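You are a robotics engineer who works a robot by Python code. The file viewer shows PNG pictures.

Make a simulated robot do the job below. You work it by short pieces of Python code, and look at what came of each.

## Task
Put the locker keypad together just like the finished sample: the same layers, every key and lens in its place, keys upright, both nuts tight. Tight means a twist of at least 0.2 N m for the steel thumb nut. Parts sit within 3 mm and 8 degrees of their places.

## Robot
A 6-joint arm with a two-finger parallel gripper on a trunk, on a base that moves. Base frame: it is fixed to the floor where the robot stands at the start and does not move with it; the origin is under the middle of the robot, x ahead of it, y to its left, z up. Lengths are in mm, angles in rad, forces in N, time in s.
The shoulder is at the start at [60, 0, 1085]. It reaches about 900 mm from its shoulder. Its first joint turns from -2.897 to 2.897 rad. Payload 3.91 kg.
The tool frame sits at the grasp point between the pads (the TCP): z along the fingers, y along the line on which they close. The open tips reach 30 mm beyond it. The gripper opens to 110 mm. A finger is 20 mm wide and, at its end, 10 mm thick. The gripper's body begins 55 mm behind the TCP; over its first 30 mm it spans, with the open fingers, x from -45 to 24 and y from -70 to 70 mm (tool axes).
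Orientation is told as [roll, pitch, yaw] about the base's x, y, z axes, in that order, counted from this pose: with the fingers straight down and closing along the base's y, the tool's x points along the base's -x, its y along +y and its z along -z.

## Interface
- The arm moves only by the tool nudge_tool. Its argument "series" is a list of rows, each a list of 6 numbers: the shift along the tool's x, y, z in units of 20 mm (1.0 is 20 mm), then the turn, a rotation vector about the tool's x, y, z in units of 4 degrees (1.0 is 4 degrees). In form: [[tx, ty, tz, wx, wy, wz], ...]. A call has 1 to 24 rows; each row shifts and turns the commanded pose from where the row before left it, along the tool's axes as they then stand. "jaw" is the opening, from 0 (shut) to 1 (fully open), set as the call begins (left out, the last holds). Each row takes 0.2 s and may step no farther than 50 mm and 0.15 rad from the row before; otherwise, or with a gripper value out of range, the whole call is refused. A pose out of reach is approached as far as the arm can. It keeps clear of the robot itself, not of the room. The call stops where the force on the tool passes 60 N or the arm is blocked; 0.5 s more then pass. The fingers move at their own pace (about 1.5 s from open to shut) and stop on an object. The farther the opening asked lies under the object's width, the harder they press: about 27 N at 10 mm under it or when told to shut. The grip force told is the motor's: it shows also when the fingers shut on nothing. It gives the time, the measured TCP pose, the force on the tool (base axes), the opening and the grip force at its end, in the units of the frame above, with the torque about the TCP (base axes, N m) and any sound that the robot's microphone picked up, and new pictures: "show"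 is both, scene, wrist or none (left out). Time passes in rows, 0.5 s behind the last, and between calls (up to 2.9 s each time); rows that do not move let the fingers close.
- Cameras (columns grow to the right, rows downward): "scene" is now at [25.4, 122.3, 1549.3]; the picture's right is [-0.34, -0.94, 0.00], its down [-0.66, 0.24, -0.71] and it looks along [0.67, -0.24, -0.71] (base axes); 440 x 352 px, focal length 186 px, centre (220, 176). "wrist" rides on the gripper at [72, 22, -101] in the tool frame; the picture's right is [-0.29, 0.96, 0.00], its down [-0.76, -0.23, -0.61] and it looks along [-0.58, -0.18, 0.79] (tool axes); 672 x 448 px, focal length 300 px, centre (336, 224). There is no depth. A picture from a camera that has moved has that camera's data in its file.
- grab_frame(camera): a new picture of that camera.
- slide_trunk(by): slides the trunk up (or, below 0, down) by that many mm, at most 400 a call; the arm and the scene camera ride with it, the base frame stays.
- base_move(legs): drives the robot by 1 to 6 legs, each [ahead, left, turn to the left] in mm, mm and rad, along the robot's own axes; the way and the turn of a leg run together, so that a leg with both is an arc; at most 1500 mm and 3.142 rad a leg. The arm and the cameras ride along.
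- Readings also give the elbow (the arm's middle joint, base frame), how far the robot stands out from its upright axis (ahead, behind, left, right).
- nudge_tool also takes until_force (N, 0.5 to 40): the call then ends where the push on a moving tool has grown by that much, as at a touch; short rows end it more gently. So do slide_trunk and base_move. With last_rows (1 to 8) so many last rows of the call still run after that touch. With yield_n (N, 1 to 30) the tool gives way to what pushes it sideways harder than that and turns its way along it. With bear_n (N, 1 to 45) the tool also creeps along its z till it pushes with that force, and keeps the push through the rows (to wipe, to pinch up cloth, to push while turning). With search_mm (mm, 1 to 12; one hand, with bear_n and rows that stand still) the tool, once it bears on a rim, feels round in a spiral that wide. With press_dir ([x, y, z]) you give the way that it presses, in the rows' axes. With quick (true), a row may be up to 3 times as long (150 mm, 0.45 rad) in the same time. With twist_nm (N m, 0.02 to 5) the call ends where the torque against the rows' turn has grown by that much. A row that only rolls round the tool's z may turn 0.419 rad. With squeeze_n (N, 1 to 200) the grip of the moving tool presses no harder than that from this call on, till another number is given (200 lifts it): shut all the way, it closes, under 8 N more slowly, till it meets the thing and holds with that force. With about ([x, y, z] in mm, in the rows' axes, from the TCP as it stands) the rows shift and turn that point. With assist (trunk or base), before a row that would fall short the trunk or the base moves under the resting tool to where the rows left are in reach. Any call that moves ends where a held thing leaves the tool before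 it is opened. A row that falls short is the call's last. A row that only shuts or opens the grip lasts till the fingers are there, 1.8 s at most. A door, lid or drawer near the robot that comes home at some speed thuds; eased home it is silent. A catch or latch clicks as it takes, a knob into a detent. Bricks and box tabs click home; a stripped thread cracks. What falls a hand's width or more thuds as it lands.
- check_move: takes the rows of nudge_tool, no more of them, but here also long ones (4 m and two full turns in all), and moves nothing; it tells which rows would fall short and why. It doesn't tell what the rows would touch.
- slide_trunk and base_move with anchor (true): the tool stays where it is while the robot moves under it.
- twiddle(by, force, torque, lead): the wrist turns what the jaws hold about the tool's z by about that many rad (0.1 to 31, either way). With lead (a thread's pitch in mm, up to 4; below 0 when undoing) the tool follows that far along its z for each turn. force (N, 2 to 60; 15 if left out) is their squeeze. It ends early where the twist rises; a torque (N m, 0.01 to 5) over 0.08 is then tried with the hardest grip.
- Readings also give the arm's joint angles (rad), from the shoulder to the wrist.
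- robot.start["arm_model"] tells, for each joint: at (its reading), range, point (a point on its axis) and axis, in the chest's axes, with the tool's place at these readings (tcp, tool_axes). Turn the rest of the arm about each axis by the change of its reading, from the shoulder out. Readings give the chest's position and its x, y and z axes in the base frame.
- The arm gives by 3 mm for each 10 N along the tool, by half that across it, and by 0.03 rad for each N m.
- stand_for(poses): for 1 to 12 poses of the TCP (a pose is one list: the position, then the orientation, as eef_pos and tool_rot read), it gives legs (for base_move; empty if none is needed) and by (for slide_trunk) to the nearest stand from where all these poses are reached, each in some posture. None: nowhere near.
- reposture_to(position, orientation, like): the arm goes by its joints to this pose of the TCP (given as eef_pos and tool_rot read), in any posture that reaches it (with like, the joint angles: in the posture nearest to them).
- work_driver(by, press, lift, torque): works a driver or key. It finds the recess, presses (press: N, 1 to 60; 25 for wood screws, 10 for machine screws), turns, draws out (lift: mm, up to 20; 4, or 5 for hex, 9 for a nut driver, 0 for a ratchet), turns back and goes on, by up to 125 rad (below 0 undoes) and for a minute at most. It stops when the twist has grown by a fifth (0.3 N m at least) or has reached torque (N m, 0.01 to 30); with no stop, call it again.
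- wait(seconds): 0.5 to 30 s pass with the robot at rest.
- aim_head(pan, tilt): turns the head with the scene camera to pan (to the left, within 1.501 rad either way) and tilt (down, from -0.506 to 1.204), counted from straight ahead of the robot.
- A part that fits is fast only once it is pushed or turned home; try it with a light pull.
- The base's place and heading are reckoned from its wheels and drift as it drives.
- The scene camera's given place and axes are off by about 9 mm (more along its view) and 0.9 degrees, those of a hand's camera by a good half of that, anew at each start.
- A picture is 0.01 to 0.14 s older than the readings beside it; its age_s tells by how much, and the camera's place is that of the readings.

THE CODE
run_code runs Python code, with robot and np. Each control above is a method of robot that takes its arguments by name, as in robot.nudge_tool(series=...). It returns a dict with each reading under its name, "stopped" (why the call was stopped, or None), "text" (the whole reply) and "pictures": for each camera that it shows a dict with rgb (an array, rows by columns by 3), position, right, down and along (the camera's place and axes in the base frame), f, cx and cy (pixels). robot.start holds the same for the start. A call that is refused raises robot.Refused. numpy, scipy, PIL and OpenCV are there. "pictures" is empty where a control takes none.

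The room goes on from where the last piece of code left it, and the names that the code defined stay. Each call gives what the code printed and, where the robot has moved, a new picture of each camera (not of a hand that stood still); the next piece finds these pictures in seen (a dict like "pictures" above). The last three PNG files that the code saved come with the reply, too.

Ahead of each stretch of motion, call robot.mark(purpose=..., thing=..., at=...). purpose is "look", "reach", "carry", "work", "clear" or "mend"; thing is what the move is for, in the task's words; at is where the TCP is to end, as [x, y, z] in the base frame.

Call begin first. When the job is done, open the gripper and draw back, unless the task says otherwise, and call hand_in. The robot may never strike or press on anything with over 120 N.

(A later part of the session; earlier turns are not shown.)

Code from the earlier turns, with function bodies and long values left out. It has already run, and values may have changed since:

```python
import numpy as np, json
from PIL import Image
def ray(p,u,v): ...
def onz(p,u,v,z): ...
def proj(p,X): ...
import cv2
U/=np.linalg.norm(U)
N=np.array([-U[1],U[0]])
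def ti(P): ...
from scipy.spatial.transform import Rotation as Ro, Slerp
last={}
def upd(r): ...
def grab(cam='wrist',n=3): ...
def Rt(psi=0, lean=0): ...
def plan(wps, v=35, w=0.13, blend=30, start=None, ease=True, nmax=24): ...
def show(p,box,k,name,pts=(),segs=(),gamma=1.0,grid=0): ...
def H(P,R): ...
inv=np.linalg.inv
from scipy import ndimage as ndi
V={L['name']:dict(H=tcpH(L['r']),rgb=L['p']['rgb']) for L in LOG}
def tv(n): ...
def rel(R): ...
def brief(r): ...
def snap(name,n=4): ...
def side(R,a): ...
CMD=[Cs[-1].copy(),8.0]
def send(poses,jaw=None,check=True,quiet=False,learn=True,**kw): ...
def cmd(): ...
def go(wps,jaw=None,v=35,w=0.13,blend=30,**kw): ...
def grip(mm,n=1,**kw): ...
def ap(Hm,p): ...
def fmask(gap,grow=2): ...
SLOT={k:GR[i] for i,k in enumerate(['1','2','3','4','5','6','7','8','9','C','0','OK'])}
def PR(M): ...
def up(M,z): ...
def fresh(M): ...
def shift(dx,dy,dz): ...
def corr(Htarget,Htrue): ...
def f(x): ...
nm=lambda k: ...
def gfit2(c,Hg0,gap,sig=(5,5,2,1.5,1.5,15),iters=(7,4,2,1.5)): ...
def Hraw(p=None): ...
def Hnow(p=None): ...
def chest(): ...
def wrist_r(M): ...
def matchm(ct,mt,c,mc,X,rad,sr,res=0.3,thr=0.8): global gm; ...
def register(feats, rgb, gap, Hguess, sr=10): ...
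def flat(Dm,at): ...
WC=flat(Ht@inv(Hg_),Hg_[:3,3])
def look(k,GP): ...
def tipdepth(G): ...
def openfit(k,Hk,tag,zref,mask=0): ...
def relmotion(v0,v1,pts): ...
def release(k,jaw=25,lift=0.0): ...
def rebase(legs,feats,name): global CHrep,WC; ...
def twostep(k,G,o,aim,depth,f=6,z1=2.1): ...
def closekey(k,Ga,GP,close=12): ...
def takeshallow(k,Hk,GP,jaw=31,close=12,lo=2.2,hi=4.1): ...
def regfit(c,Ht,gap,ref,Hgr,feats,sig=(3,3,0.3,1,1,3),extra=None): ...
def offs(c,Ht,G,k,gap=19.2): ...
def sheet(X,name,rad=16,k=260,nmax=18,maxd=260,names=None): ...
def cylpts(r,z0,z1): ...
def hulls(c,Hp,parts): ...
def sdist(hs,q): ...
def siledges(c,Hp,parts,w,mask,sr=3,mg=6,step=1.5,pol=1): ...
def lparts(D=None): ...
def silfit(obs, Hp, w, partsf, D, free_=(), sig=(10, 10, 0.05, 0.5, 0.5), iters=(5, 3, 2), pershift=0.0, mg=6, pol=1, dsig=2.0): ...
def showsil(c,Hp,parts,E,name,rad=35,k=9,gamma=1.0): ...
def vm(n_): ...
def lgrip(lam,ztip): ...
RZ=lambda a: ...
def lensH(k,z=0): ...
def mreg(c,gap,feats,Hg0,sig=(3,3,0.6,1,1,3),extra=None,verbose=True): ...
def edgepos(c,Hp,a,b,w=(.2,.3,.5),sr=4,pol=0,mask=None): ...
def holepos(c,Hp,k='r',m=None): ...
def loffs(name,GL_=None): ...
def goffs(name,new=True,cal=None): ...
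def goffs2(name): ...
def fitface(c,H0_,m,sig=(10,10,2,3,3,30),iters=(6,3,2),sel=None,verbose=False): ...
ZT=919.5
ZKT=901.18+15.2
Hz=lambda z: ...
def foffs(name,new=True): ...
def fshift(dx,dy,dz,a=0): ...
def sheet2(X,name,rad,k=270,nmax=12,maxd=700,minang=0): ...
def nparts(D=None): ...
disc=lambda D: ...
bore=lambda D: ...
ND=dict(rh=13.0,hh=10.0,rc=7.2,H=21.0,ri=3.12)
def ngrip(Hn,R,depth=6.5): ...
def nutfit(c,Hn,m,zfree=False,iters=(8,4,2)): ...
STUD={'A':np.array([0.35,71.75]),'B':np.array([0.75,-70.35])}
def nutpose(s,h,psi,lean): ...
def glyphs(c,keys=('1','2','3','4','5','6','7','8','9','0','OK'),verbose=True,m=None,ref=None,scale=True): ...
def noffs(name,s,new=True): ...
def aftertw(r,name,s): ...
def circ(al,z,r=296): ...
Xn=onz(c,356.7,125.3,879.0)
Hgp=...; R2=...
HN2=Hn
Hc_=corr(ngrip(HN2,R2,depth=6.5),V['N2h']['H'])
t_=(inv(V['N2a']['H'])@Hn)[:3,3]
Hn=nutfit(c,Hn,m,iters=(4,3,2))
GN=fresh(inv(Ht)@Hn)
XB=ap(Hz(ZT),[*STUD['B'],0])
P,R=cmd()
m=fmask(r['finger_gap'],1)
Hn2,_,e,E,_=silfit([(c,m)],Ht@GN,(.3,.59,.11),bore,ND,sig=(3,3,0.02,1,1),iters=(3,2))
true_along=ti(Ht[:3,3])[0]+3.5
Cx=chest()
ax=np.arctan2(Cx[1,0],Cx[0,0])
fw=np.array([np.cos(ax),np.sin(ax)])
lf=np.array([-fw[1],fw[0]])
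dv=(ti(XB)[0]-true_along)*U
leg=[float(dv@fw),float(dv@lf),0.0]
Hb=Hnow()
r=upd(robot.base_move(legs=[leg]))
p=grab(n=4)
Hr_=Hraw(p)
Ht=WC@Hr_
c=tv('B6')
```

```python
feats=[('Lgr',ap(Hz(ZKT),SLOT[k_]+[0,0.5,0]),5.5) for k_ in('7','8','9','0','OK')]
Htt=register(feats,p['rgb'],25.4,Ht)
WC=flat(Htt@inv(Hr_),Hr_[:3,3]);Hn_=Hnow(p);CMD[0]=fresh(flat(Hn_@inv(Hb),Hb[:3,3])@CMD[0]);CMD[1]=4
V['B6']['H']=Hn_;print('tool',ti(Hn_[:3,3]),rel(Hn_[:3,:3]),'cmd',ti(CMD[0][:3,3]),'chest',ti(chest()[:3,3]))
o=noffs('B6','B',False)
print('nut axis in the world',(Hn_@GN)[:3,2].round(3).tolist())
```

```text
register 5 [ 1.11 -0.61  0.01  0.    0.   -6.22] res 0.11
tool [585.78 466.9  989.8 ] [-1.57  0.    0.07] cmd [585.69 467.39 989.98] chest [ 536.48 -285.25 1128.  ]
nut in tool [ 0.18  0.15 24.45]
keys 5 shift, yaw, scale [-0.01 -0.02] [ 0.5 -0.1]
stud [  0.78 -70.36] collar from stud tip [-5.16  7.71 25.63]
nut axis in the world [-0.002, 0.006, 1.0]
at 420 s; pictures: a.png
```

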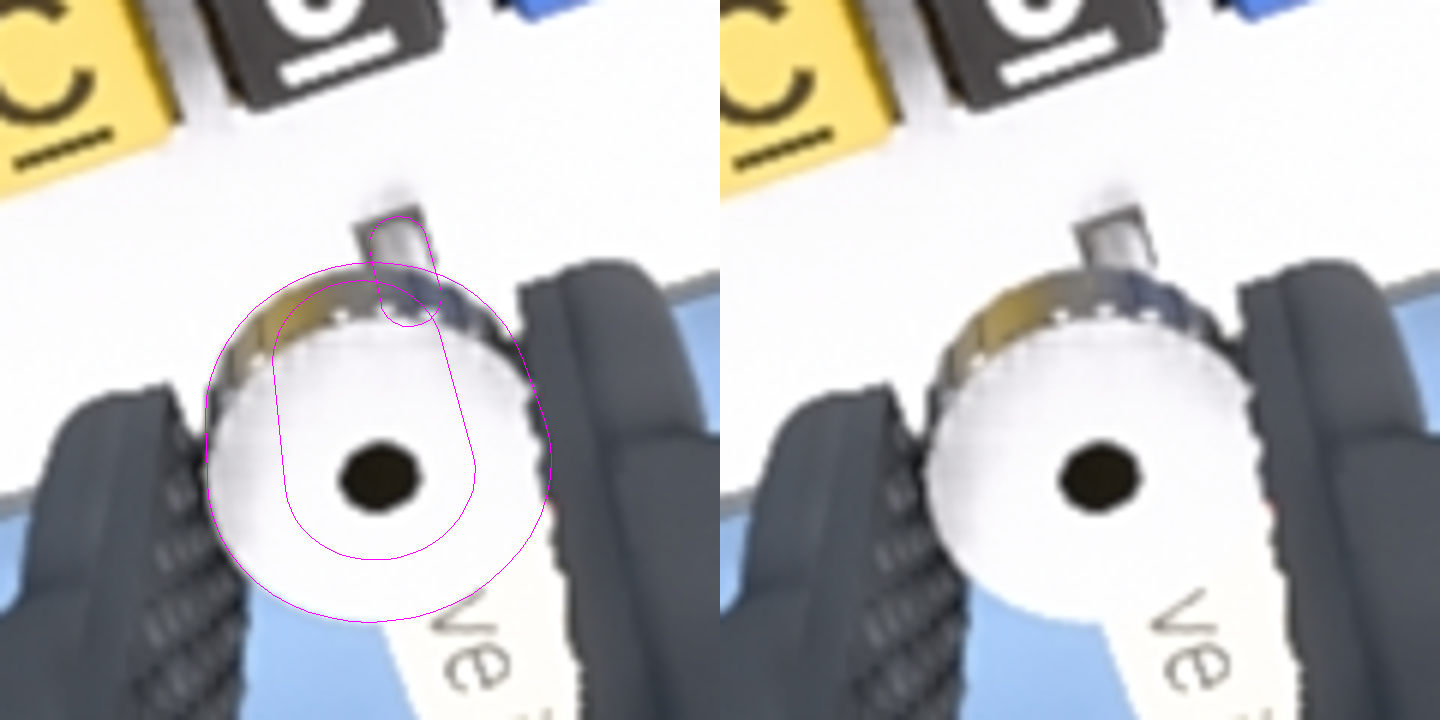

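```python
r=send(plan([shift(5.0,-7.4,-14),shift(5.0,-7.4,-22.2)],v=7,blend=4,start=cmd()),learn=False)
o=noffs('N2p','B')
```

```text
t 421.5 T [592.86 472.23 966.86] psi,leanU,leanN -1.5658 0.0012 0.0701 F(U,N,z) [ 0.76  0.26 -1.  ] M [-0.03 -0.   -0.02] gap 25.4 21.5 stop None q4 0.246 q7 1.48
  err UNz [-0.13 -0.31 -0.92] rot [-4.46 -1.43  0.79]
nut in tool [ 0.17  0.14 24.45]
keys 4 shift, yaw, scale [-0.27 -0.44] [-0.4 -2.3]
stud [  0.45 -70.63] collar from stud tip [0.24 0.77 2.68]
at 422 s; pictures: scene, wrist, a.png
```

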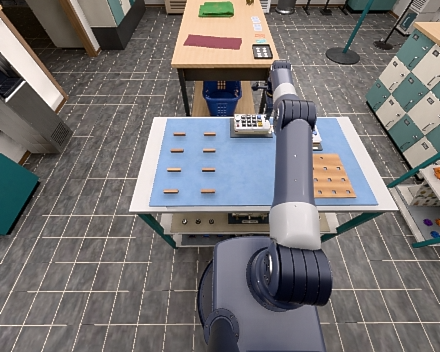

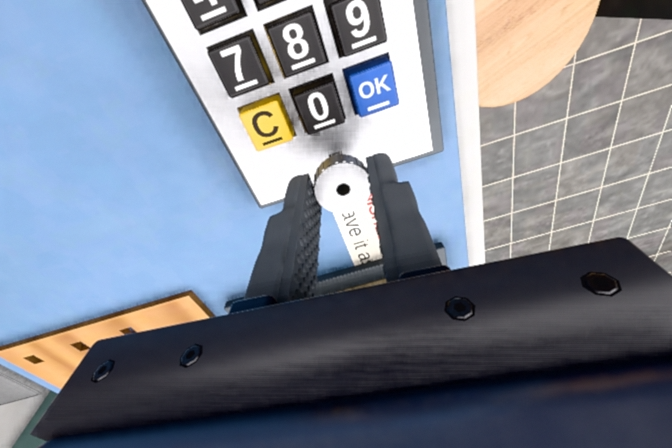

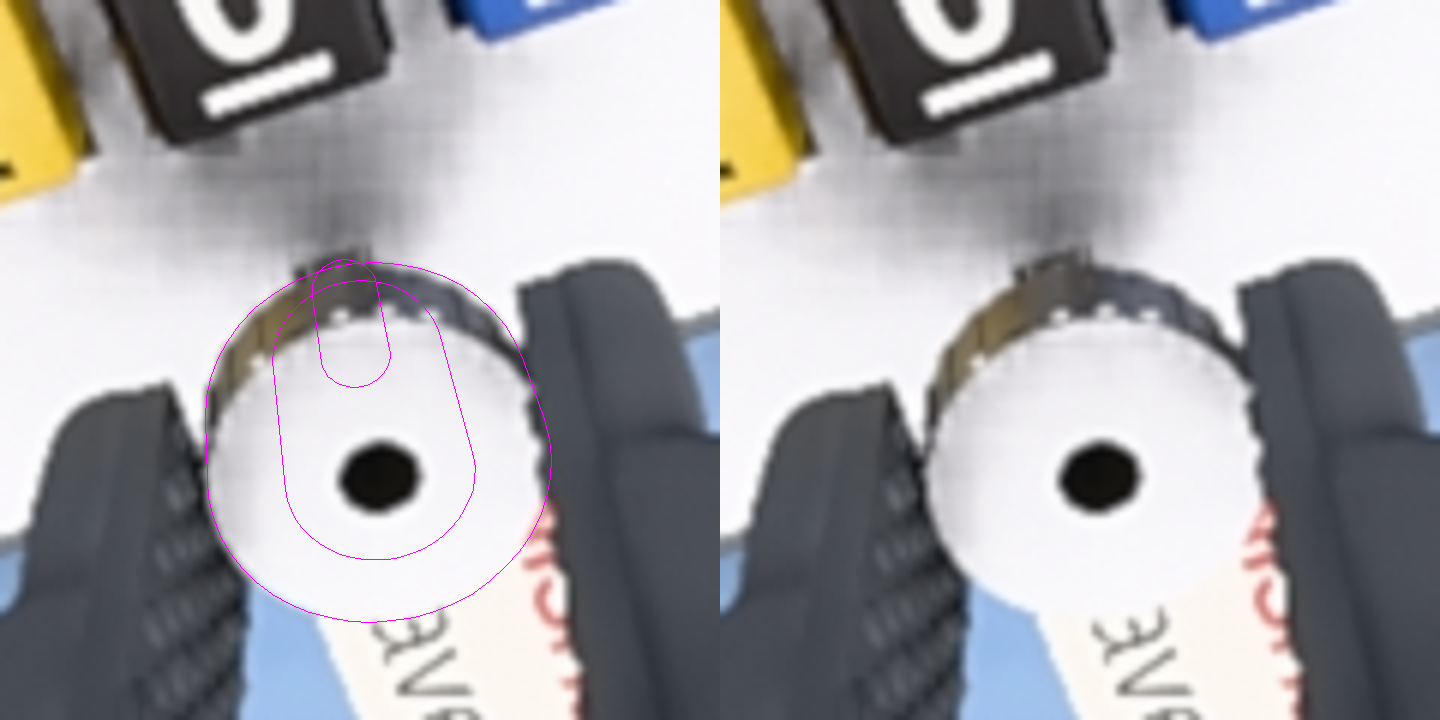

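```python
r=send([shift(-0.15,-0.55,z) for z in(-0.4,-1.4,-2.6,-3.8,-5.2,-6.6,-8.0,-9.2,-10.2,-11.2,-12.2)],learn=False,until_force=5)
o=noffs('N2s','B')
```

```text
t 424.2 T [592.92 471.67 956.96] psi,leanU,leanN -1.5653 0.0017 0.0755 F(U,N,z) [-0.52  3.06 -1.1 ] M [ 0.11 -0.   -0.01] gap 25.3 21.5 stop stopped in row 11: the force on the tool changed by as much as was asked; the commanded pose now lies on the row's line, as far along as the tool got q4 0.276 q7 1.48
  | stopped in row 11: the force on the tool changed by as much as was asked; the commanded pose now lies on the row's line, as far along as the tool got
nut in tool [ 0.48  0.12 24.45]
keys 4 shift, yaw, scale [-0.05 -0.06] [-0.4 -3.7]
stud [  0.67 -70.15] collar from stud tip [-0.29  0.22 -7.21]
at 424 s; pictures: scene, wrist, a.png
```

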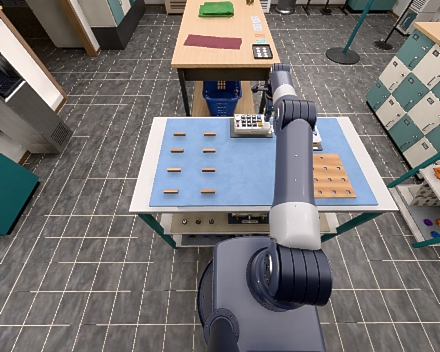

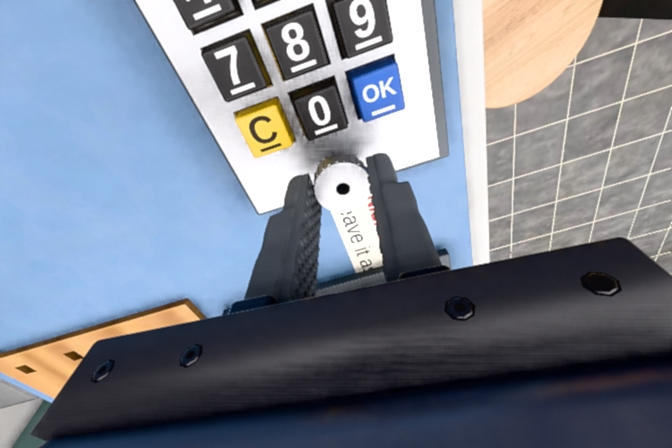

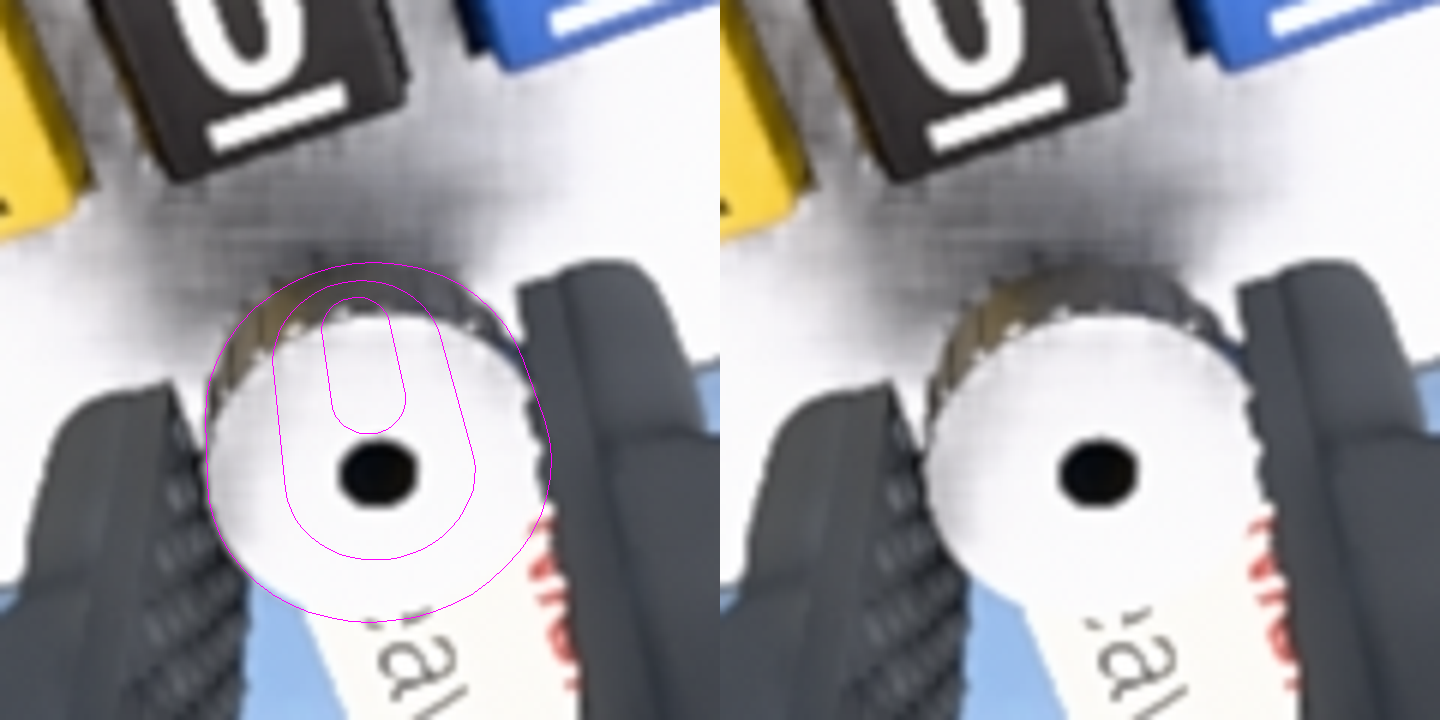

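```python
Ht=V['N2s']['H'];Xh=ap(Hz(ZT),[0.67,-70.15,0]);Xh[2]=Ht[2,3]-24.45-3
d=Xh[:2]-ap(chest(),[59.8,0,0])[:2];d/=np.linalg.norm(d)
for lean in(0.03,0.035,0.04):
    R=Ro.from_rotvec(np.array([d[1],-d[0],0])*lean).as_matrix()@Rt(-1.565,0);Hq=fresh(H(Xh-R@np.array([0,-0.3,27.2]),R));print(lean,wrist_r(Hq))
    if wrist_r(Hq)<694.3: break
robot.mark(purpose="work",thing="second thumb nut",at=[*(Hq[:3,3]+[0,0,-5])])
P,R0_=cmd()
r=send([(P,R0_),PR(Hq)],jaw=35,learn=False)
Q=aftertw(r,'N2w0','B')
```

```text
0.03 695.7887935419182
0.035 694.6279615722824
0.04 693.4670457830167
t 425.3 T [593.1  472.84 958.36] psi,leanU,leanN -1.5663 0.0026 0.0343 F(U,N,z) [0.51 1.02 0.3 ] M [ 0.02 -0.02  0.01] gap 35.3 0.1 stop None q4 0.124 q7 1.48
  err UNz [ 0.15 -0.26  1.66] rot [-5.56  0.76 -1.23]
t 425.3 T [593.1  472.84 958.36] psi,leanU,leanN -1.5663 0.0026 0.0343 F(U,N,z) [0.51 1.02 0.3 ] M [ 0.02 -0.02  0.01] gap 35.3 0.1 stop None q4 0.124 q7 1.48
keys 4 shift, yaw, scale [-0.28  0.32] [ 0.6 -0.5]
nut top z 931.81 miss 0.33 in tool [ 0.34 -0.35 26.56]
at 425 s; pictures: scene, wrist, a.png
```

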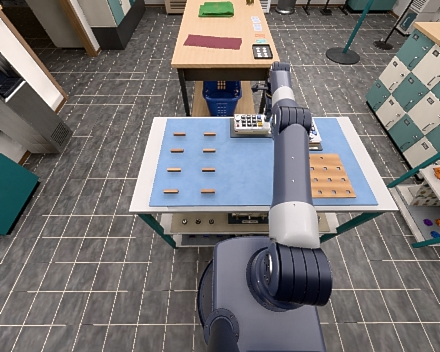

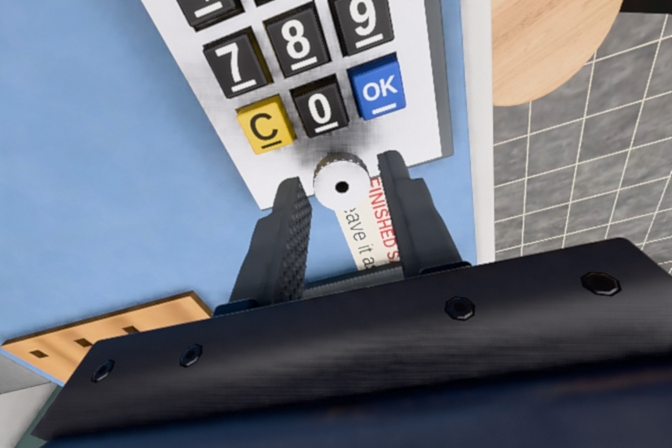

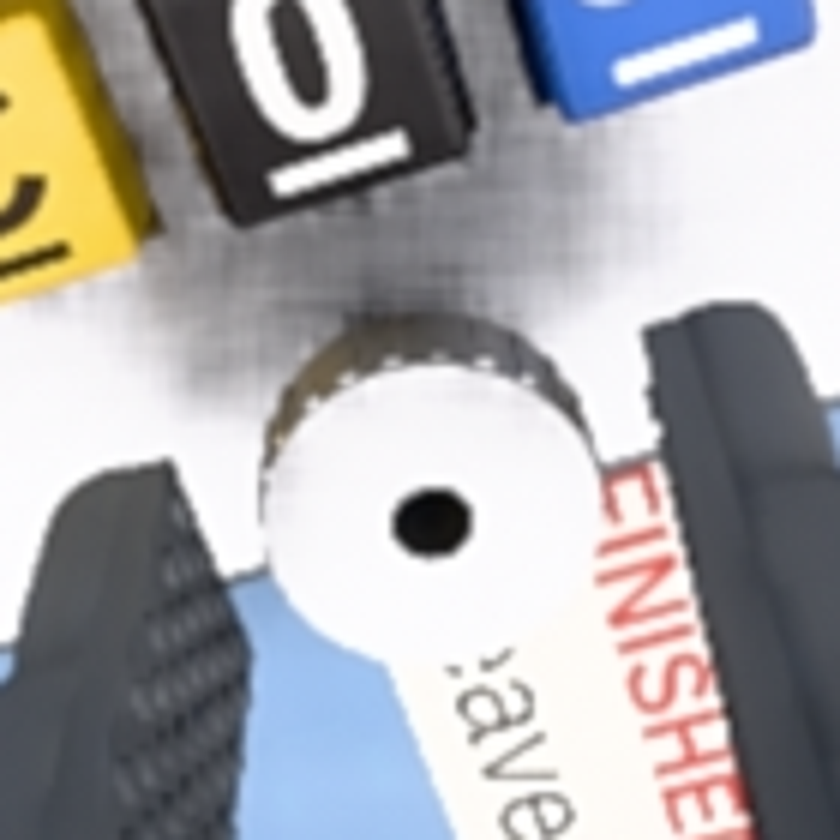

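```python
P,R=cmd()
r=send([(P+R@np.array([0,0,1.0]),R),(P+R@np.array([0,0,2.0]),R)],learn=False,check=False)
Q=aftertw(robot.twiddle(by=6.3,force=15,torque=0.07,lead=1.0),'N2w1','B')
```

```text
t 426.1 T [593.11 472.27 955.01] psi,leanU,leanN -1.5661 0.0032 0.0347 F(U,N,z) [-0.08  0.12  0.  ] M [-0.02  0.   -0.03] gap 35.3 0.1 stop None q4 0.141 q7 1.48
  err UNz [ 0.01 -0.64 -1.36] rot [ 0.41 -0.65  0.21]
t 451.2 T [592.03 472.85 954.25] psi,leanU,leanN -1.5801 0.0072 0.0395 F(U,N,z) [ 0.29 -0.06  0.2 ] M [-0.02 -0.05 -0.02] gap 40.0 0.0 stop None q4 0.152 q7 1.50
  | mean force: [0.03, 0.28, 0.01]
  | fingers rolled: 6.301
  | strokes: 3
keys 4 shift, yaw, scale [-0.12  0.23] [-0.5 -1.5]
nut top z 930.68 miss 0.31 in tool [-0.65 -0.27 23.58]
at 451 s; pictures: scene, wrist, a.png
```

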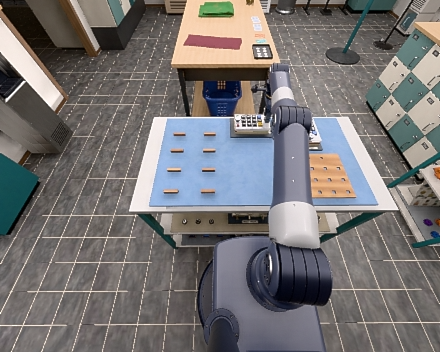

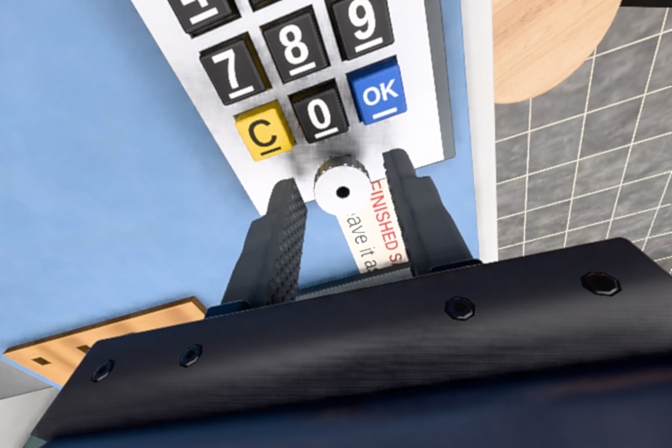

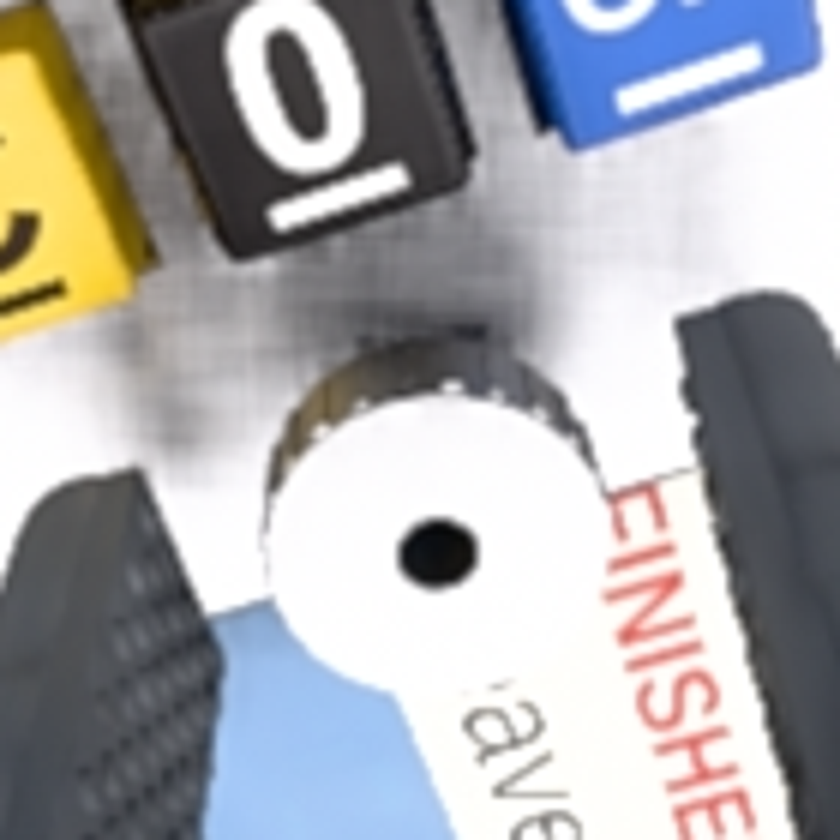

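```python
Q=aftertw(robot.twiddle(by=26,force=15,torque=0.3,lead=1.0),'N2w2','B')
```

```text
t 519.9 T [592.75 473.52 952.98] psi,leanU,leanN -2.6442 0.0127 0.0293 F(U,N,z) [0.45 0.73 0.  ] M [-0.02  0.02  0.02] gap 39.9 0.1 stop None q4 0.105 q7 2.57
  | mean force: [-0.19, 0.01, -0.07]
  | fingers rolled: 19.897
  | strokes: 7
keys 10 shift, yaw, scale [0.16 0.13] [ 0.6 -5.3]
nut top z 928.18 miss 0.32 in tool [ 0.16 -0.65 24.8 ]
at 520 s; pictures: scene, wrist, a.png
```

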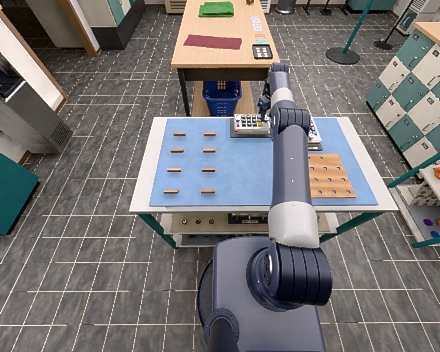

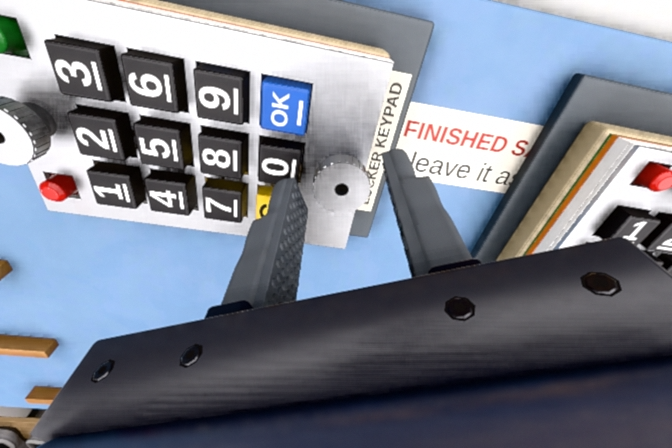

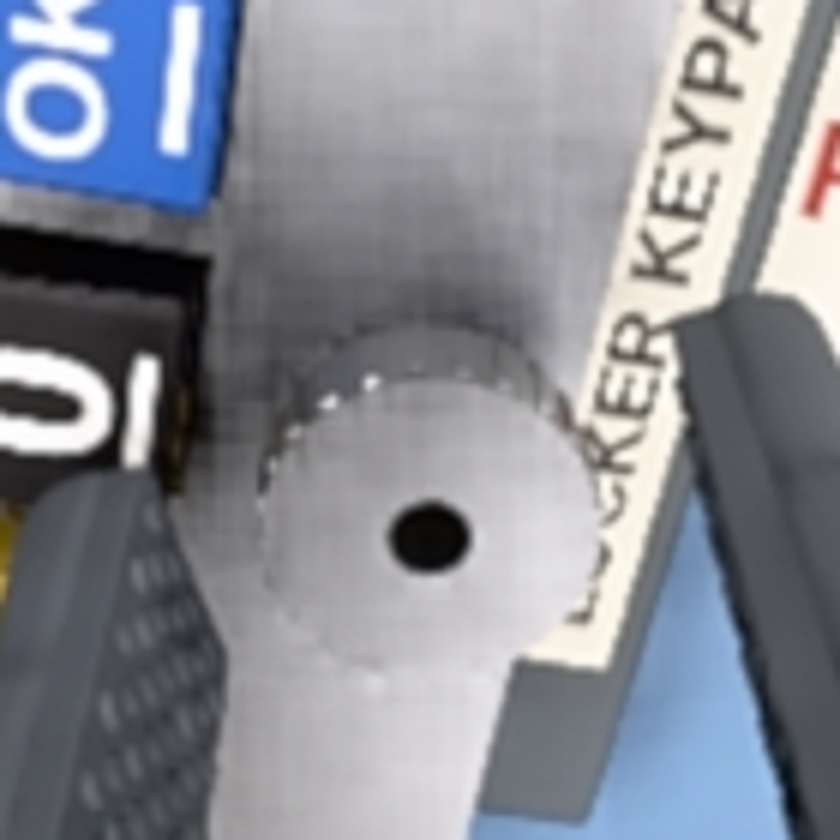

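```python
print(last['text'])
Q=aftertw(robot.twiddle(by=8,force=15,torque=0.3,lead=1.0),'N2w3','B')
```

```text
time: 519.9
eef_pos: [989.2, 121.5, 952.6]
tool_rot: [0.026, 0.02, -0.876]
wrist_force: [0.3, 0.8, 0.0]
mean force: [-0.19, 0.01, -0.07]
ft_torque: [-0.02, 0.02, 0.02]
finger_gap: 39.9
finger_force: 0.1
joint angles: [0.099, 1.477, 0.0, 0.105, -0.009, 1.529, 2.566]
elbow: [1029.4, -219.5, 1193.4]
trunk travel left (down, up): [-569.0, 21.0]
robot x, y, heading: [1082.3, -635.2, 1.785]
stands out: [854.0, 296.0, 296.0, 296.0]
chest position: [1082.7, -633.5, 1128.0]
chest axes: [[-0.2155, 0.9765, -0.0015], [-0.9765, -0.2155, -0.0003], [-0.0006, 0.0014, 1.0]]
head pan, tilt: [-0.002, 1.002]
fingers rolled: 19.897
strokes: 7
t 560.1 T [593.11 473.15 953.03] psi,leanU,leanN -1.2117 0.0243 0.0377 F(U,N,z) [-0.47 -0.31 -0.5 ] M [-0.01 -0.03  0.02] gap 39.5 0.1 stop None q4 0.150 q7 1.14
  | mean force: [-0.25, -0.07, -0.08]
  | fingers rolled: 7.994
  | strokes: 4
keys 5 shift, yaw, scale [ 0.31 -0.4 ] [ 0.6 -0.7]
nut top z 927.58 miss 0.28 in tool [ 0.12 -0.02 25.48]
at 560 s; pictures: scene, wrist, a.png
```

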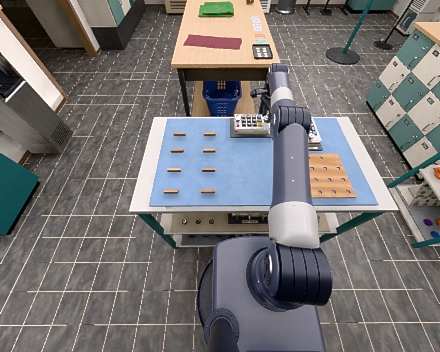

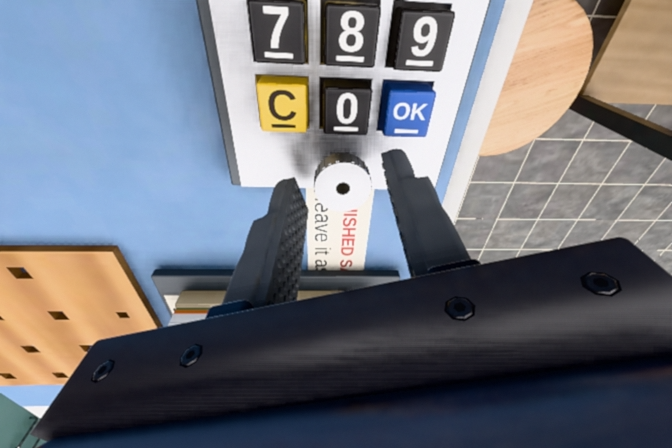

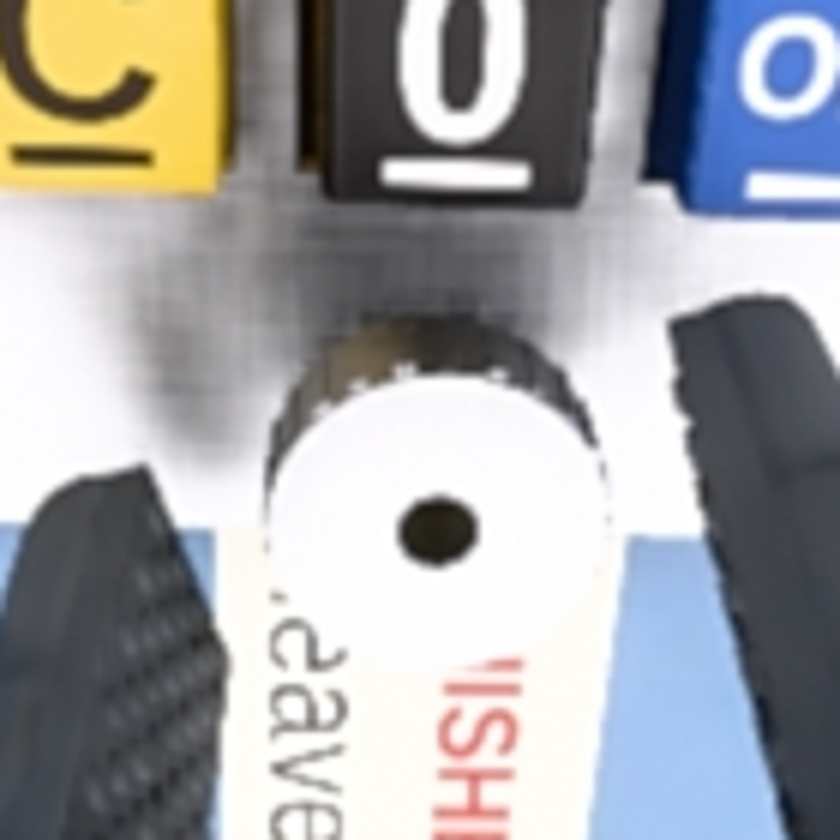

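```python
print([l for l in last['text'].split('\n') if 'sound' in l or 'heard' in l])
r=grip(12)
rows=[[0,0,0,0,0,0.012/np.radians(4)]]*24
q0=r['joint angles'][6]
r=upd(robot.nudge_tool(series=rows,twist_nm=0.3));brief(r);print('rolled',r['joint angles'][6]-q0,r['ft_torque'])
CMD[0]=fresh(Hnow());CMD[1]=1.0
c=snap('N2w4');show(c,(270,100,410,240),6,'a.png')
```

```text
[]
t 560.9 T [593.2  473.51 953.48] psi,leanU,leanN -1.2115 0.0262 0.0367 F(U,N,z) [-0.02  0.41 -0.4 ] M [-0.03 -0.04 -0.01] gap 25.1 26.5 stop None q4 0.141 q7 1.14
  | mean force: [0.09, -0.07, 0.08]
  err UNz [0.08 0.36 0.45] rot [-1.   -1.87  0.2 ]
t 568.8 T [593.34 473.31 953.37] psi,leanU,leanN -1.5010 0.0273 0.0350 F(U,N,z) [-0.18  1.16  0.1 ] M [-0.13 -0.05  0.07] gap 24.9 26.8 stop None q4 0.140 q7 1.43
rolled 0.29000000000000004 [-0.12, -0.07, 0.07]
at 569 s; pictures: scene, wrist, a.png
```

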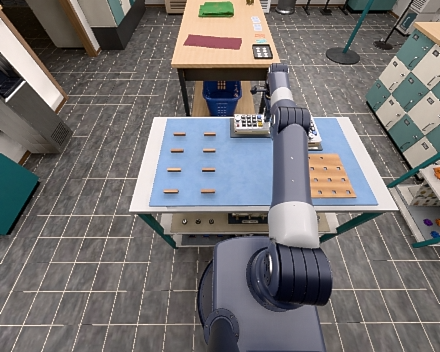

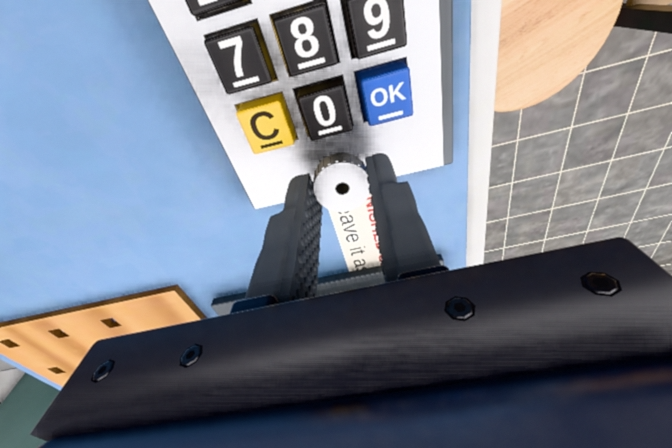

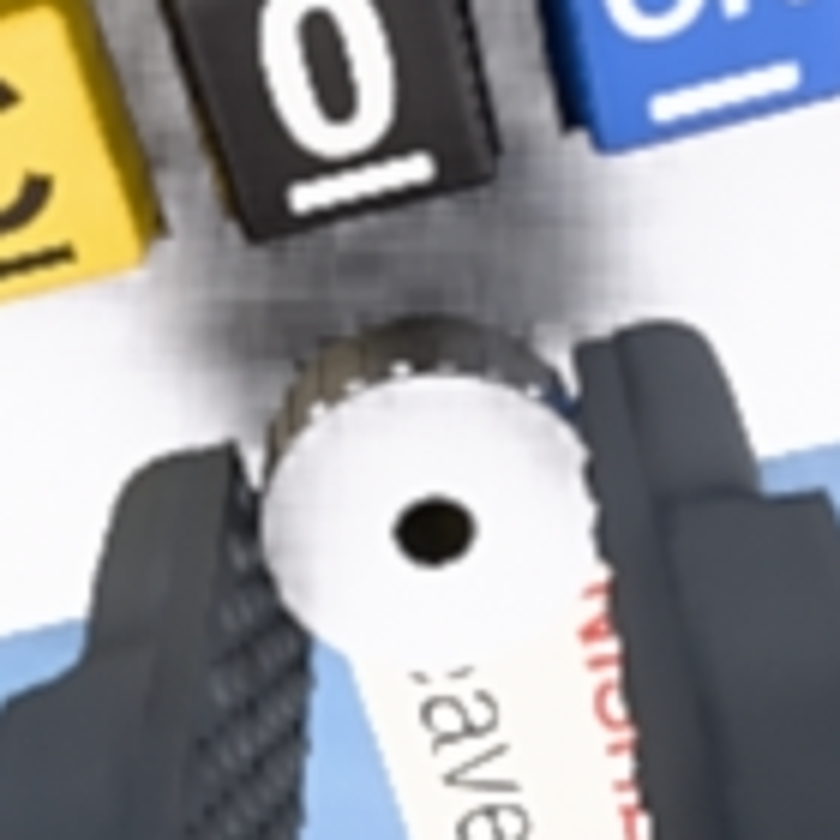

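```python
g_=robot.grab_frame(camera='wrist');print(g_['text'][:600])
def nutz(name,s,z0=None,ref=None):
    c=tv(name);Ht=V[name]['H'];m=fmask(V[name]['r']['finger_gap'],1)
    X=ap(Hz(ZT),[*STUD[s],0]);H0_=H(np.r_[X[:2],z0 or Ht[2,3]-24.5],np.eye(3))
    Hb,_,e,E,_=silfit([(c,m)],H0_,(.3,.59,.11),bore,ND,sig=(5,5,0.02,.5,.5),iters=(6,3,2))
    mm=m.copy()
    for vs,_ in hulls(c,Hb,nparts()): cv2.fillConvexPoly(mm,np.round(vs-0.5).astype(np.int32),1)
    st=STUD[s]+glyphs(c,m=mm,verbose=False)(STUD[s])
    X=ap(Hz(ZT),[*st,0]);o_,d_=ray(c,*proj(c,Hb[:3,3]));t=((X[:2]-o_[:2])@d_[:2])/(d_[:2]@d_[:2]);Q=o_+t*d_
    print('   ',name,s,'nut top z %.2f'%Q[2],'miss %.2f'%np.linalg.norm(Q[:2]-X[:2]),'psi %.2f'%rel(Ht[:3,:3])[0]);return Q
for n_ in['N2s','N2w0','N2w1','N2w2','N2w3','N2w4']: nutz(n_,'B')
for n_ in['N1t','N1w1','N1w2','N1w3']: nutz(n_,'A')
c=tv('N2w2');XA=ap(Hz(ZT),[*STUD['A'],0]);sg=[]
for vs,_ in hulls(c,H(np.r_[XA[:2],928.0],np.eye(3)),nparts(dict(ND,H=22))): sg+=[(vs[i],vs[(i+1)%len(vs)]) for i in range(len(vs))]
S=Image.new('RGB',(1600,960));S.paste(show(c,(0,70,100,190),8,None,segs=sg),(0,0));S.paste(show(c,(0,70,100,190),8,None),(800,0));S.save('a.png')
```

```text
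taken
keys 4 shift, yaw, scale [-0.05 -0.06] [-0.4 -3.7]
    N2s B nut top z 931.60 miss 0.31 psi -1.57
keys 4 shift, yaw, scale [-0.28  0.32] [ 0.6 -0.5]
    N2w0 B nut top z 931.81 miss 0.33 psi -1.57
keys 4 shift, yaw, scale [-0.12  0.23] [-0.5 -1.5]
    N2w1 B nut top z 930.68 miss 0.30 psi -1.58
keys 10 shift, yaw, scale [0.16 0.13] [ 0.6 -5.3]
    N2w2 B nut top z 928.18 miss 0.33 psi -2.64
keys 5 shift, yaw, scale [ 0.31 -0.4 ] [ 0.6 -0.7]
    N2w3 B nut top z 927.56 miss 0.29 psi -1.21
keys 4 shift, yaw, scale [ 0.32 -0.78] [ 0.3 -0.3]
    N2w4 B nut top z 927.80 miss 0.41 psi -1.50
keys 6 shift, yaw, scale [-0.33 -0.26] [-0.4  2. ]
    N1t A nut top z 931.70 miss 0.08 psi 1.59
keys 3 shift, yaw, scale [-0.52  0.11] [-0.3  0.4]
    N1w1 A nut top z 931.08 miss 0.02 psi -1.57
keys 3 shift, yaw, scale [-0.76 -0.24] [-0.1  1.2]
    N1w2 A nut top z 929.11 miss 0.00 psi -1.62
keys 3 shift, yaw, scale [-0.87  0.01] [ 1.  -5.2]
    N1w3 A nut top z 928.04 miss 0.08 psi -2.26
at 569 s; pictures: a.png
```

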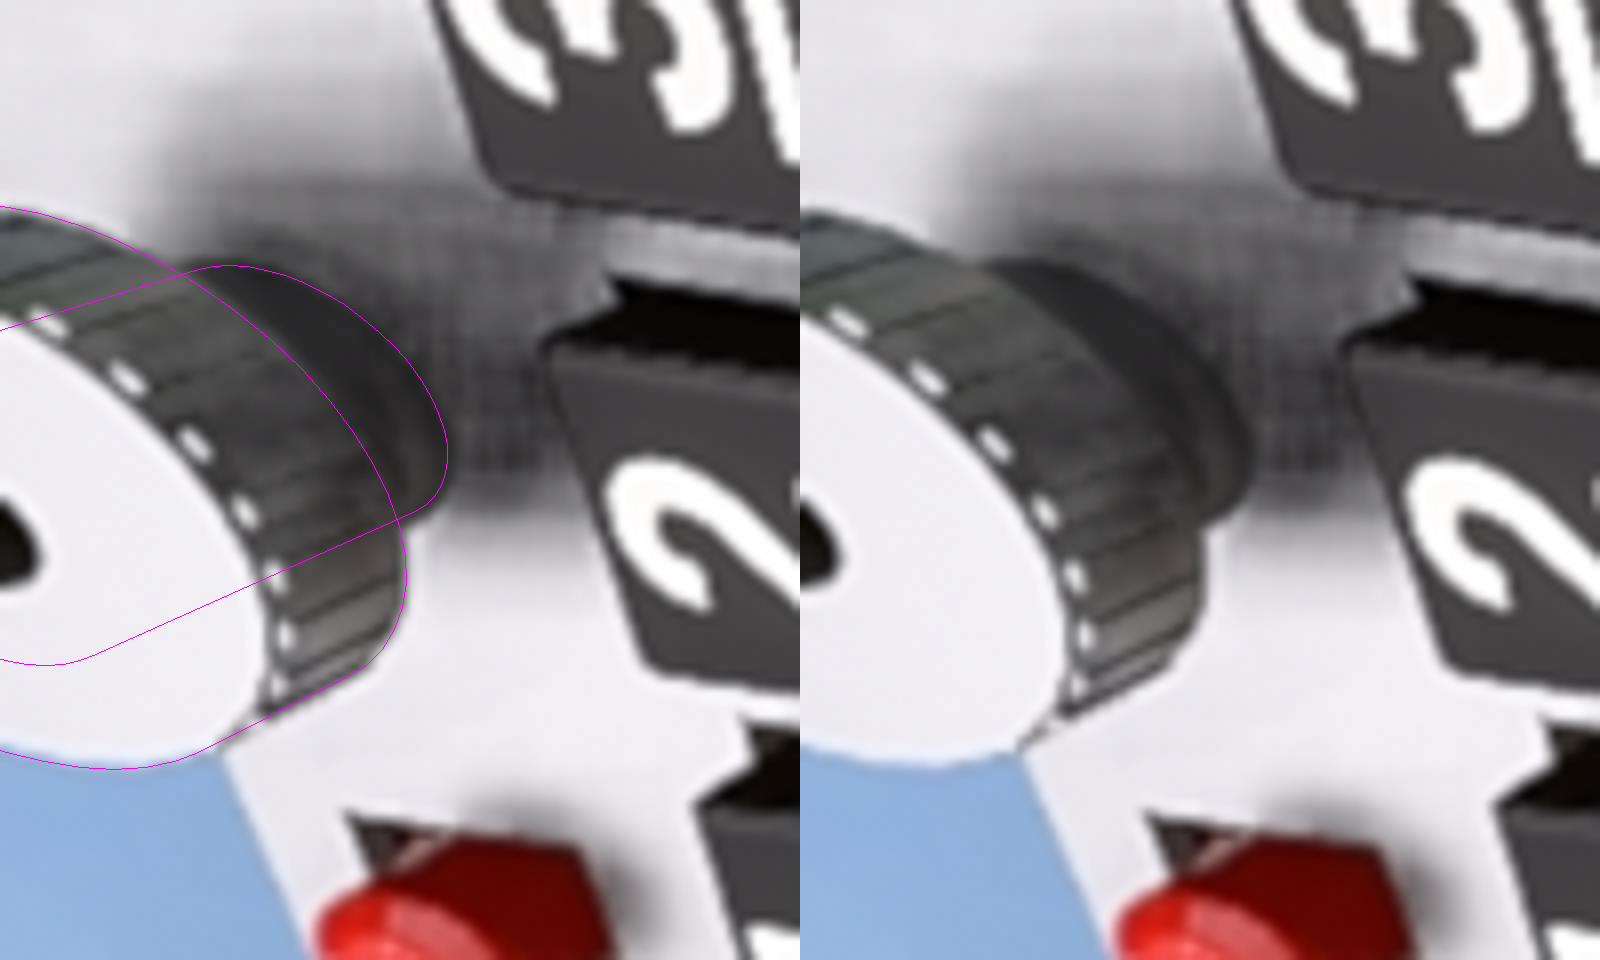

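```python
def ribs(name,s,z=927.8):
    c=tv(name);Ht=V[name]['H'];m=fmask(V[name]['r']['finger_gap'],1);X=ap(Hz(ZT),[*STUD[s],0])
    Hb,_,e,E,_=silfit([(c,m)],H(np.r_[X[:2],z],np.eye(3)),(.3,.59,.11),bore,ND,sig=(5,5,0.02,.5,.5),iters=(6,3,2))
    d=c['position'][:2]-Hb[:2,3];a0=np.arctan2(d[1],d[0]);an=a0+np.linspace(-1.0,1.0,401);rows=[]
    for dz in np.linspace(0.5,-9,60):
        P_=Hb[:3,3]+np.c_[13.2*np.cos(an),13.2*np.sin(an),np.full(len(an),dz)];uv=proj(c,P_).astype(np.float32)-0.5
        rows.append(cv2.remap(c['rgb'].astype(np.float32).mean(2),uv[None,:,0],uv[None,:,1],cv2.INTER_CUBIC)[0])
    im=np.array(rows);pf=im[6:12].mean(0);pf=pf-ndi.gaussian_filter1d(pf,25);w=np.hanning(len(an))
    sp=[(abs((pf*w*np.exp(-1j*n*an)).sum()),n) for n in range(16,36)];n=max(sp)[1];ph=-np.angle((pf*w*np.exp(-1j*24*an)).sum())/24
    print(name,'ribs',n,'phase(24) %.3f'%(ph%(2*np.pi/24)),'psi %.3f'%rel(Ht[:3,:3])[0]);return im
ims=[ribs(n_,'B') for n_ in('N2w2','N2w3','N2w4')]+[ribs('N1w3','A')]
Image.fromarray(np.clip(np.vstack(ims),0,255).astype(np.uint8)).resize((1203,720),Image.BICUBIC).save('a.png')
```

```text
N2w2 ribs 24 phase(24) 0.213 psi -2.644
N2w3 ribs 24 phase(24) 0.196 psi -1.212
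N2w4 ribs 24 phase(24) 0.169 psi -1.501
N1w3 ribs 25 phase(24) 0.146 psi -2.263
at 569 s; pictures: a.png
```

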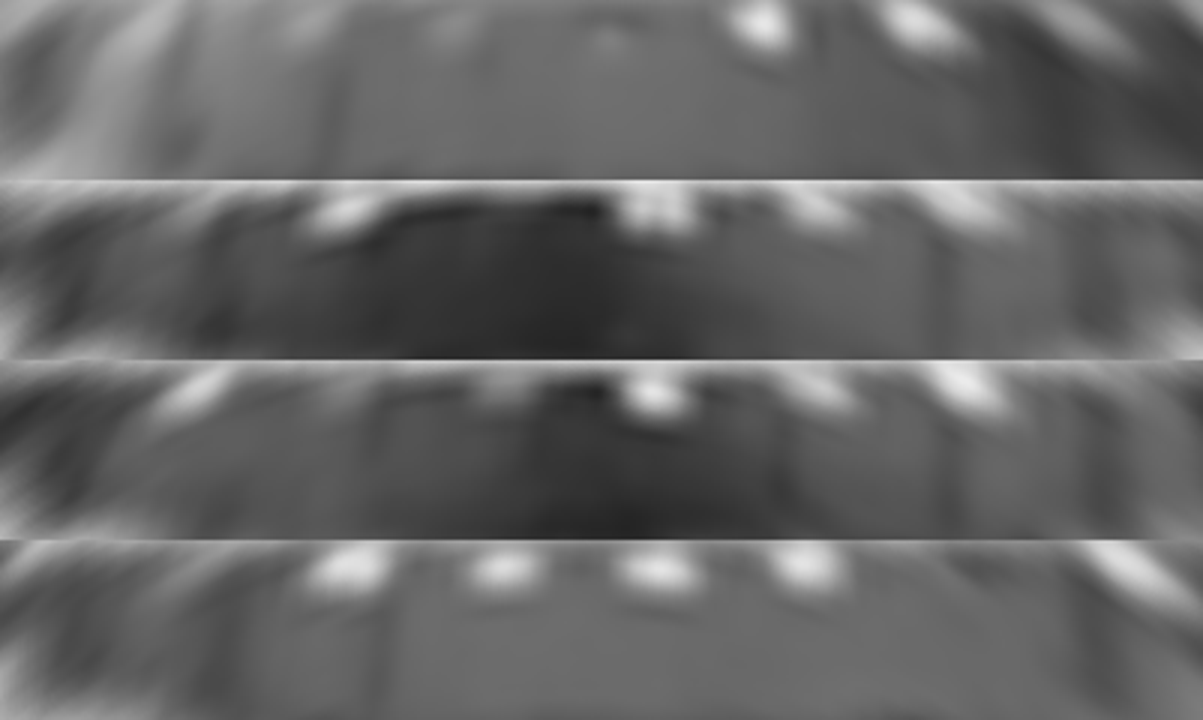

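```python
P,R=cmd();pv=np.array([0,-0.3,27.0]);Xp=P+R@pv;ps0=rel(R)[0]
Rend=lambda psi:Ro.from_rotvec(np.array([d[1],-d[0],0])*0.036).as_matrix()@Rt(psi,0)
dR=Ro.from_matrix(Rend(ps0)@R.T).as_rotvec();print(dR*1000)
ps=[]
for i in range(1,25):
    Ri=Ro.from_rotvec(dR*min(1,i/8)).as_matrix()@R@Ro.from_rotvec([0,0,0.036*i]).as_matrix();ps.append((Xp-Ri@pv-[0,0,0.036*i/6.283],Ri))
q0=last['joint angles'][6]
r=send(ps,learn=False,twist_nm=0.3);print('rolled',r['joint angles'][6]-q0,r['ft_torque'])
c=snap('N2w5');Q=nutz('N2w5','B');_=ribs('N2w5','B');show(c,(270,100,410,240),6,'a.png')
```

```text
[-3.83 24.02 -0.05]
t 570.9 T [593.33 473.68 953.13] psi,leanU,leanN -1.7689 0.0011 0.0306 F(U,N,z) [ 0.21  0.57 -0.1 ] M [ 0.02  0.05 -0.09] gap 23.5 27.1 stop stopped in row 9: the torque grew by the amount asked; the commanded pose is now the measured one q4 0.112 q7 1.69
  | stopped in row 9: the torque grew by the amount asked; the commanded pose is now the measured one
rolled 0.26 [0.01, 0.05, -0.09]
keys 5 shift, yaw, scale [ 0.54 -0.07] [ 0.8 -0.4]
    N2w5 B nut top z 927.79 miss 0.33 psi -1.77
N2w5 ribs 25 phase(24) 0.140 psi -1.769
at 571 s; pictures: scene, wrist, a.png
```

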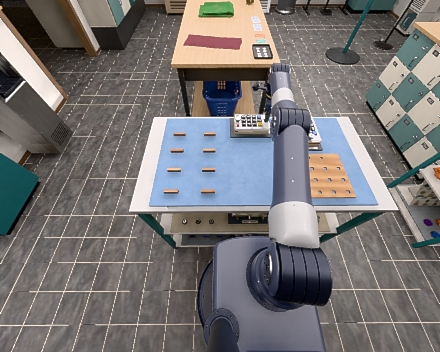

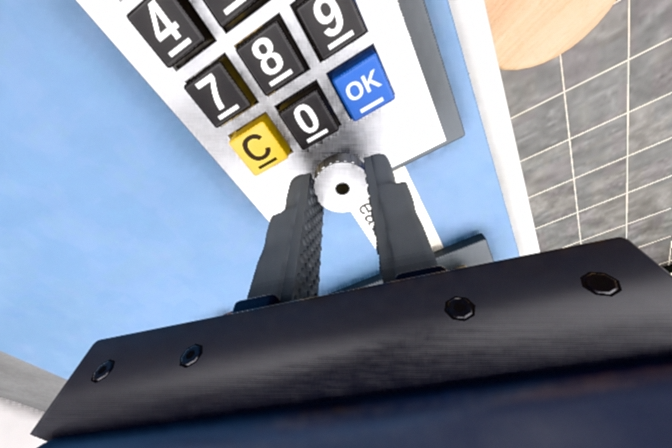

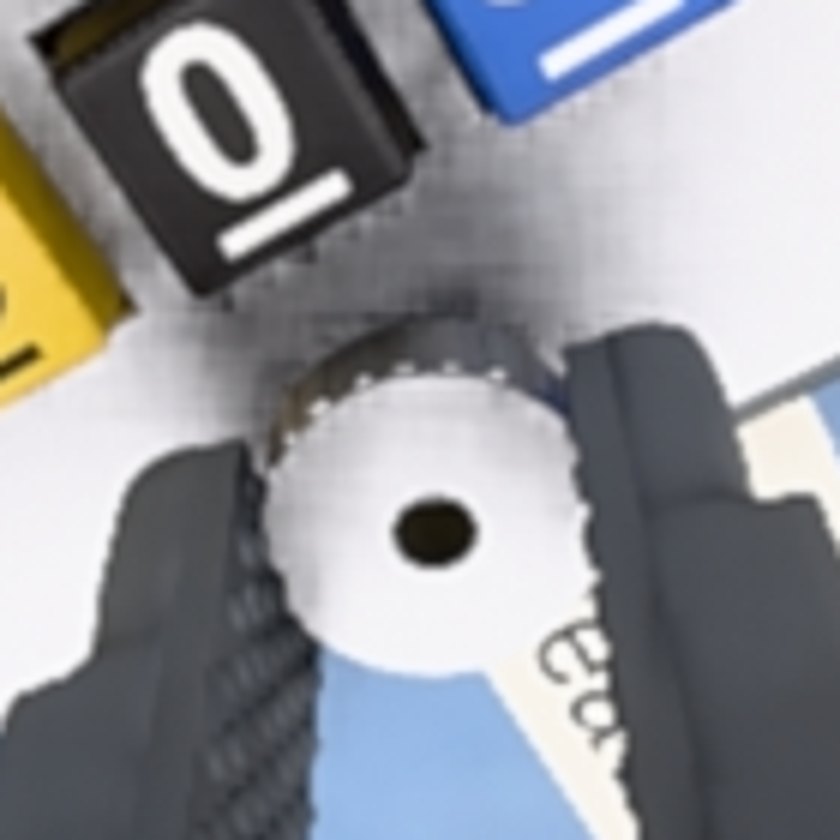

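```python
def ribaz(name,s,z=927.8):
    c=tv(name);Ht=V[name]['H'];m=fmask(V[name]['r']['finger_gap'],1);X=ap(Hz(ZT),[*STUD[s],0])
    Hb,_,e,E,_=silfit([(c,m)],H(np.r_[X[:2],z],np.eye(3)),(.3,.59,.11),bore,ND,sig=(5,5,0.02,.5,.5),iters=(6,3,2))
    d=c['position'][:2]-Hb[:2,3];a0=np.arctan2(d[1],d[0]);da=np.linspace(-0.75,0.75,301);an=a0+da;rows=[]
    for rr in np.linspace(12.5,14.5,30):
        P_=Hb[:3,3]+np.c_[rr*np.cos(an),rr*np.sin(an),np.full(len(an),-0.5)];uv=proj(c,P_).astype(np.float32)-0.5
        rows.append(cv2.remap(c['rgb'].astype(np.float32).mean(2),uv[None,:,0],uv[None,:,1],cv2.INTER_CUBIC)[0])
    im=np.array(rows);pf=im[9:17].mean(0);pf=ndi.gaussian_filter1d(pf,3)-ndi.gaussian_filter1d(pf,22)
    pk=[i for i in range(5,296) if pf[i]==pf[max(0,i-18):i+19].max() and pf[i]>8];per=2*np.pi/24
    ph=np.angle((pf[pk]*np.exp(24j*an[pk])).sum())/24%per
    print(name,'world phase %.3f'%ph,(an[pk]%per).round(3).tolist(),'psi %.3f'%rel(Ht[:3,:3])[0],'q7',V[name]['r']['joint angles'][6]);return im
ims=[ribaz(n_,'B') for n_ in('N2w2','N2w3','N2w4','N2w5')]
Image.fromarray(np.clip(np.vstack(ims),0,255).astype(np.uint8)).resize((1204,480),Image.BICUBIC).save('a.png')
```

```text
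N2w2 world phase 0.211 [0.248, 0.226, 0.208, 0.201] psi -2.644 q7 2.566
N2w3 world phase 0.192 [0.223, 0.211, 0.178, 0.191, 0.169] psi -1.212 q7 1.136
N2w4 world phase 0.171 [0.205, 0.189, 0.177, 0.16, 0.168, 0.151] psi -1.501 q7 1.426
N2w5 world phase 0.138 [0.157, 0.155, 0.138, 0.111, 0.135] psi -1.769 q7 1.686
at 571 s; pictures: a.png
```

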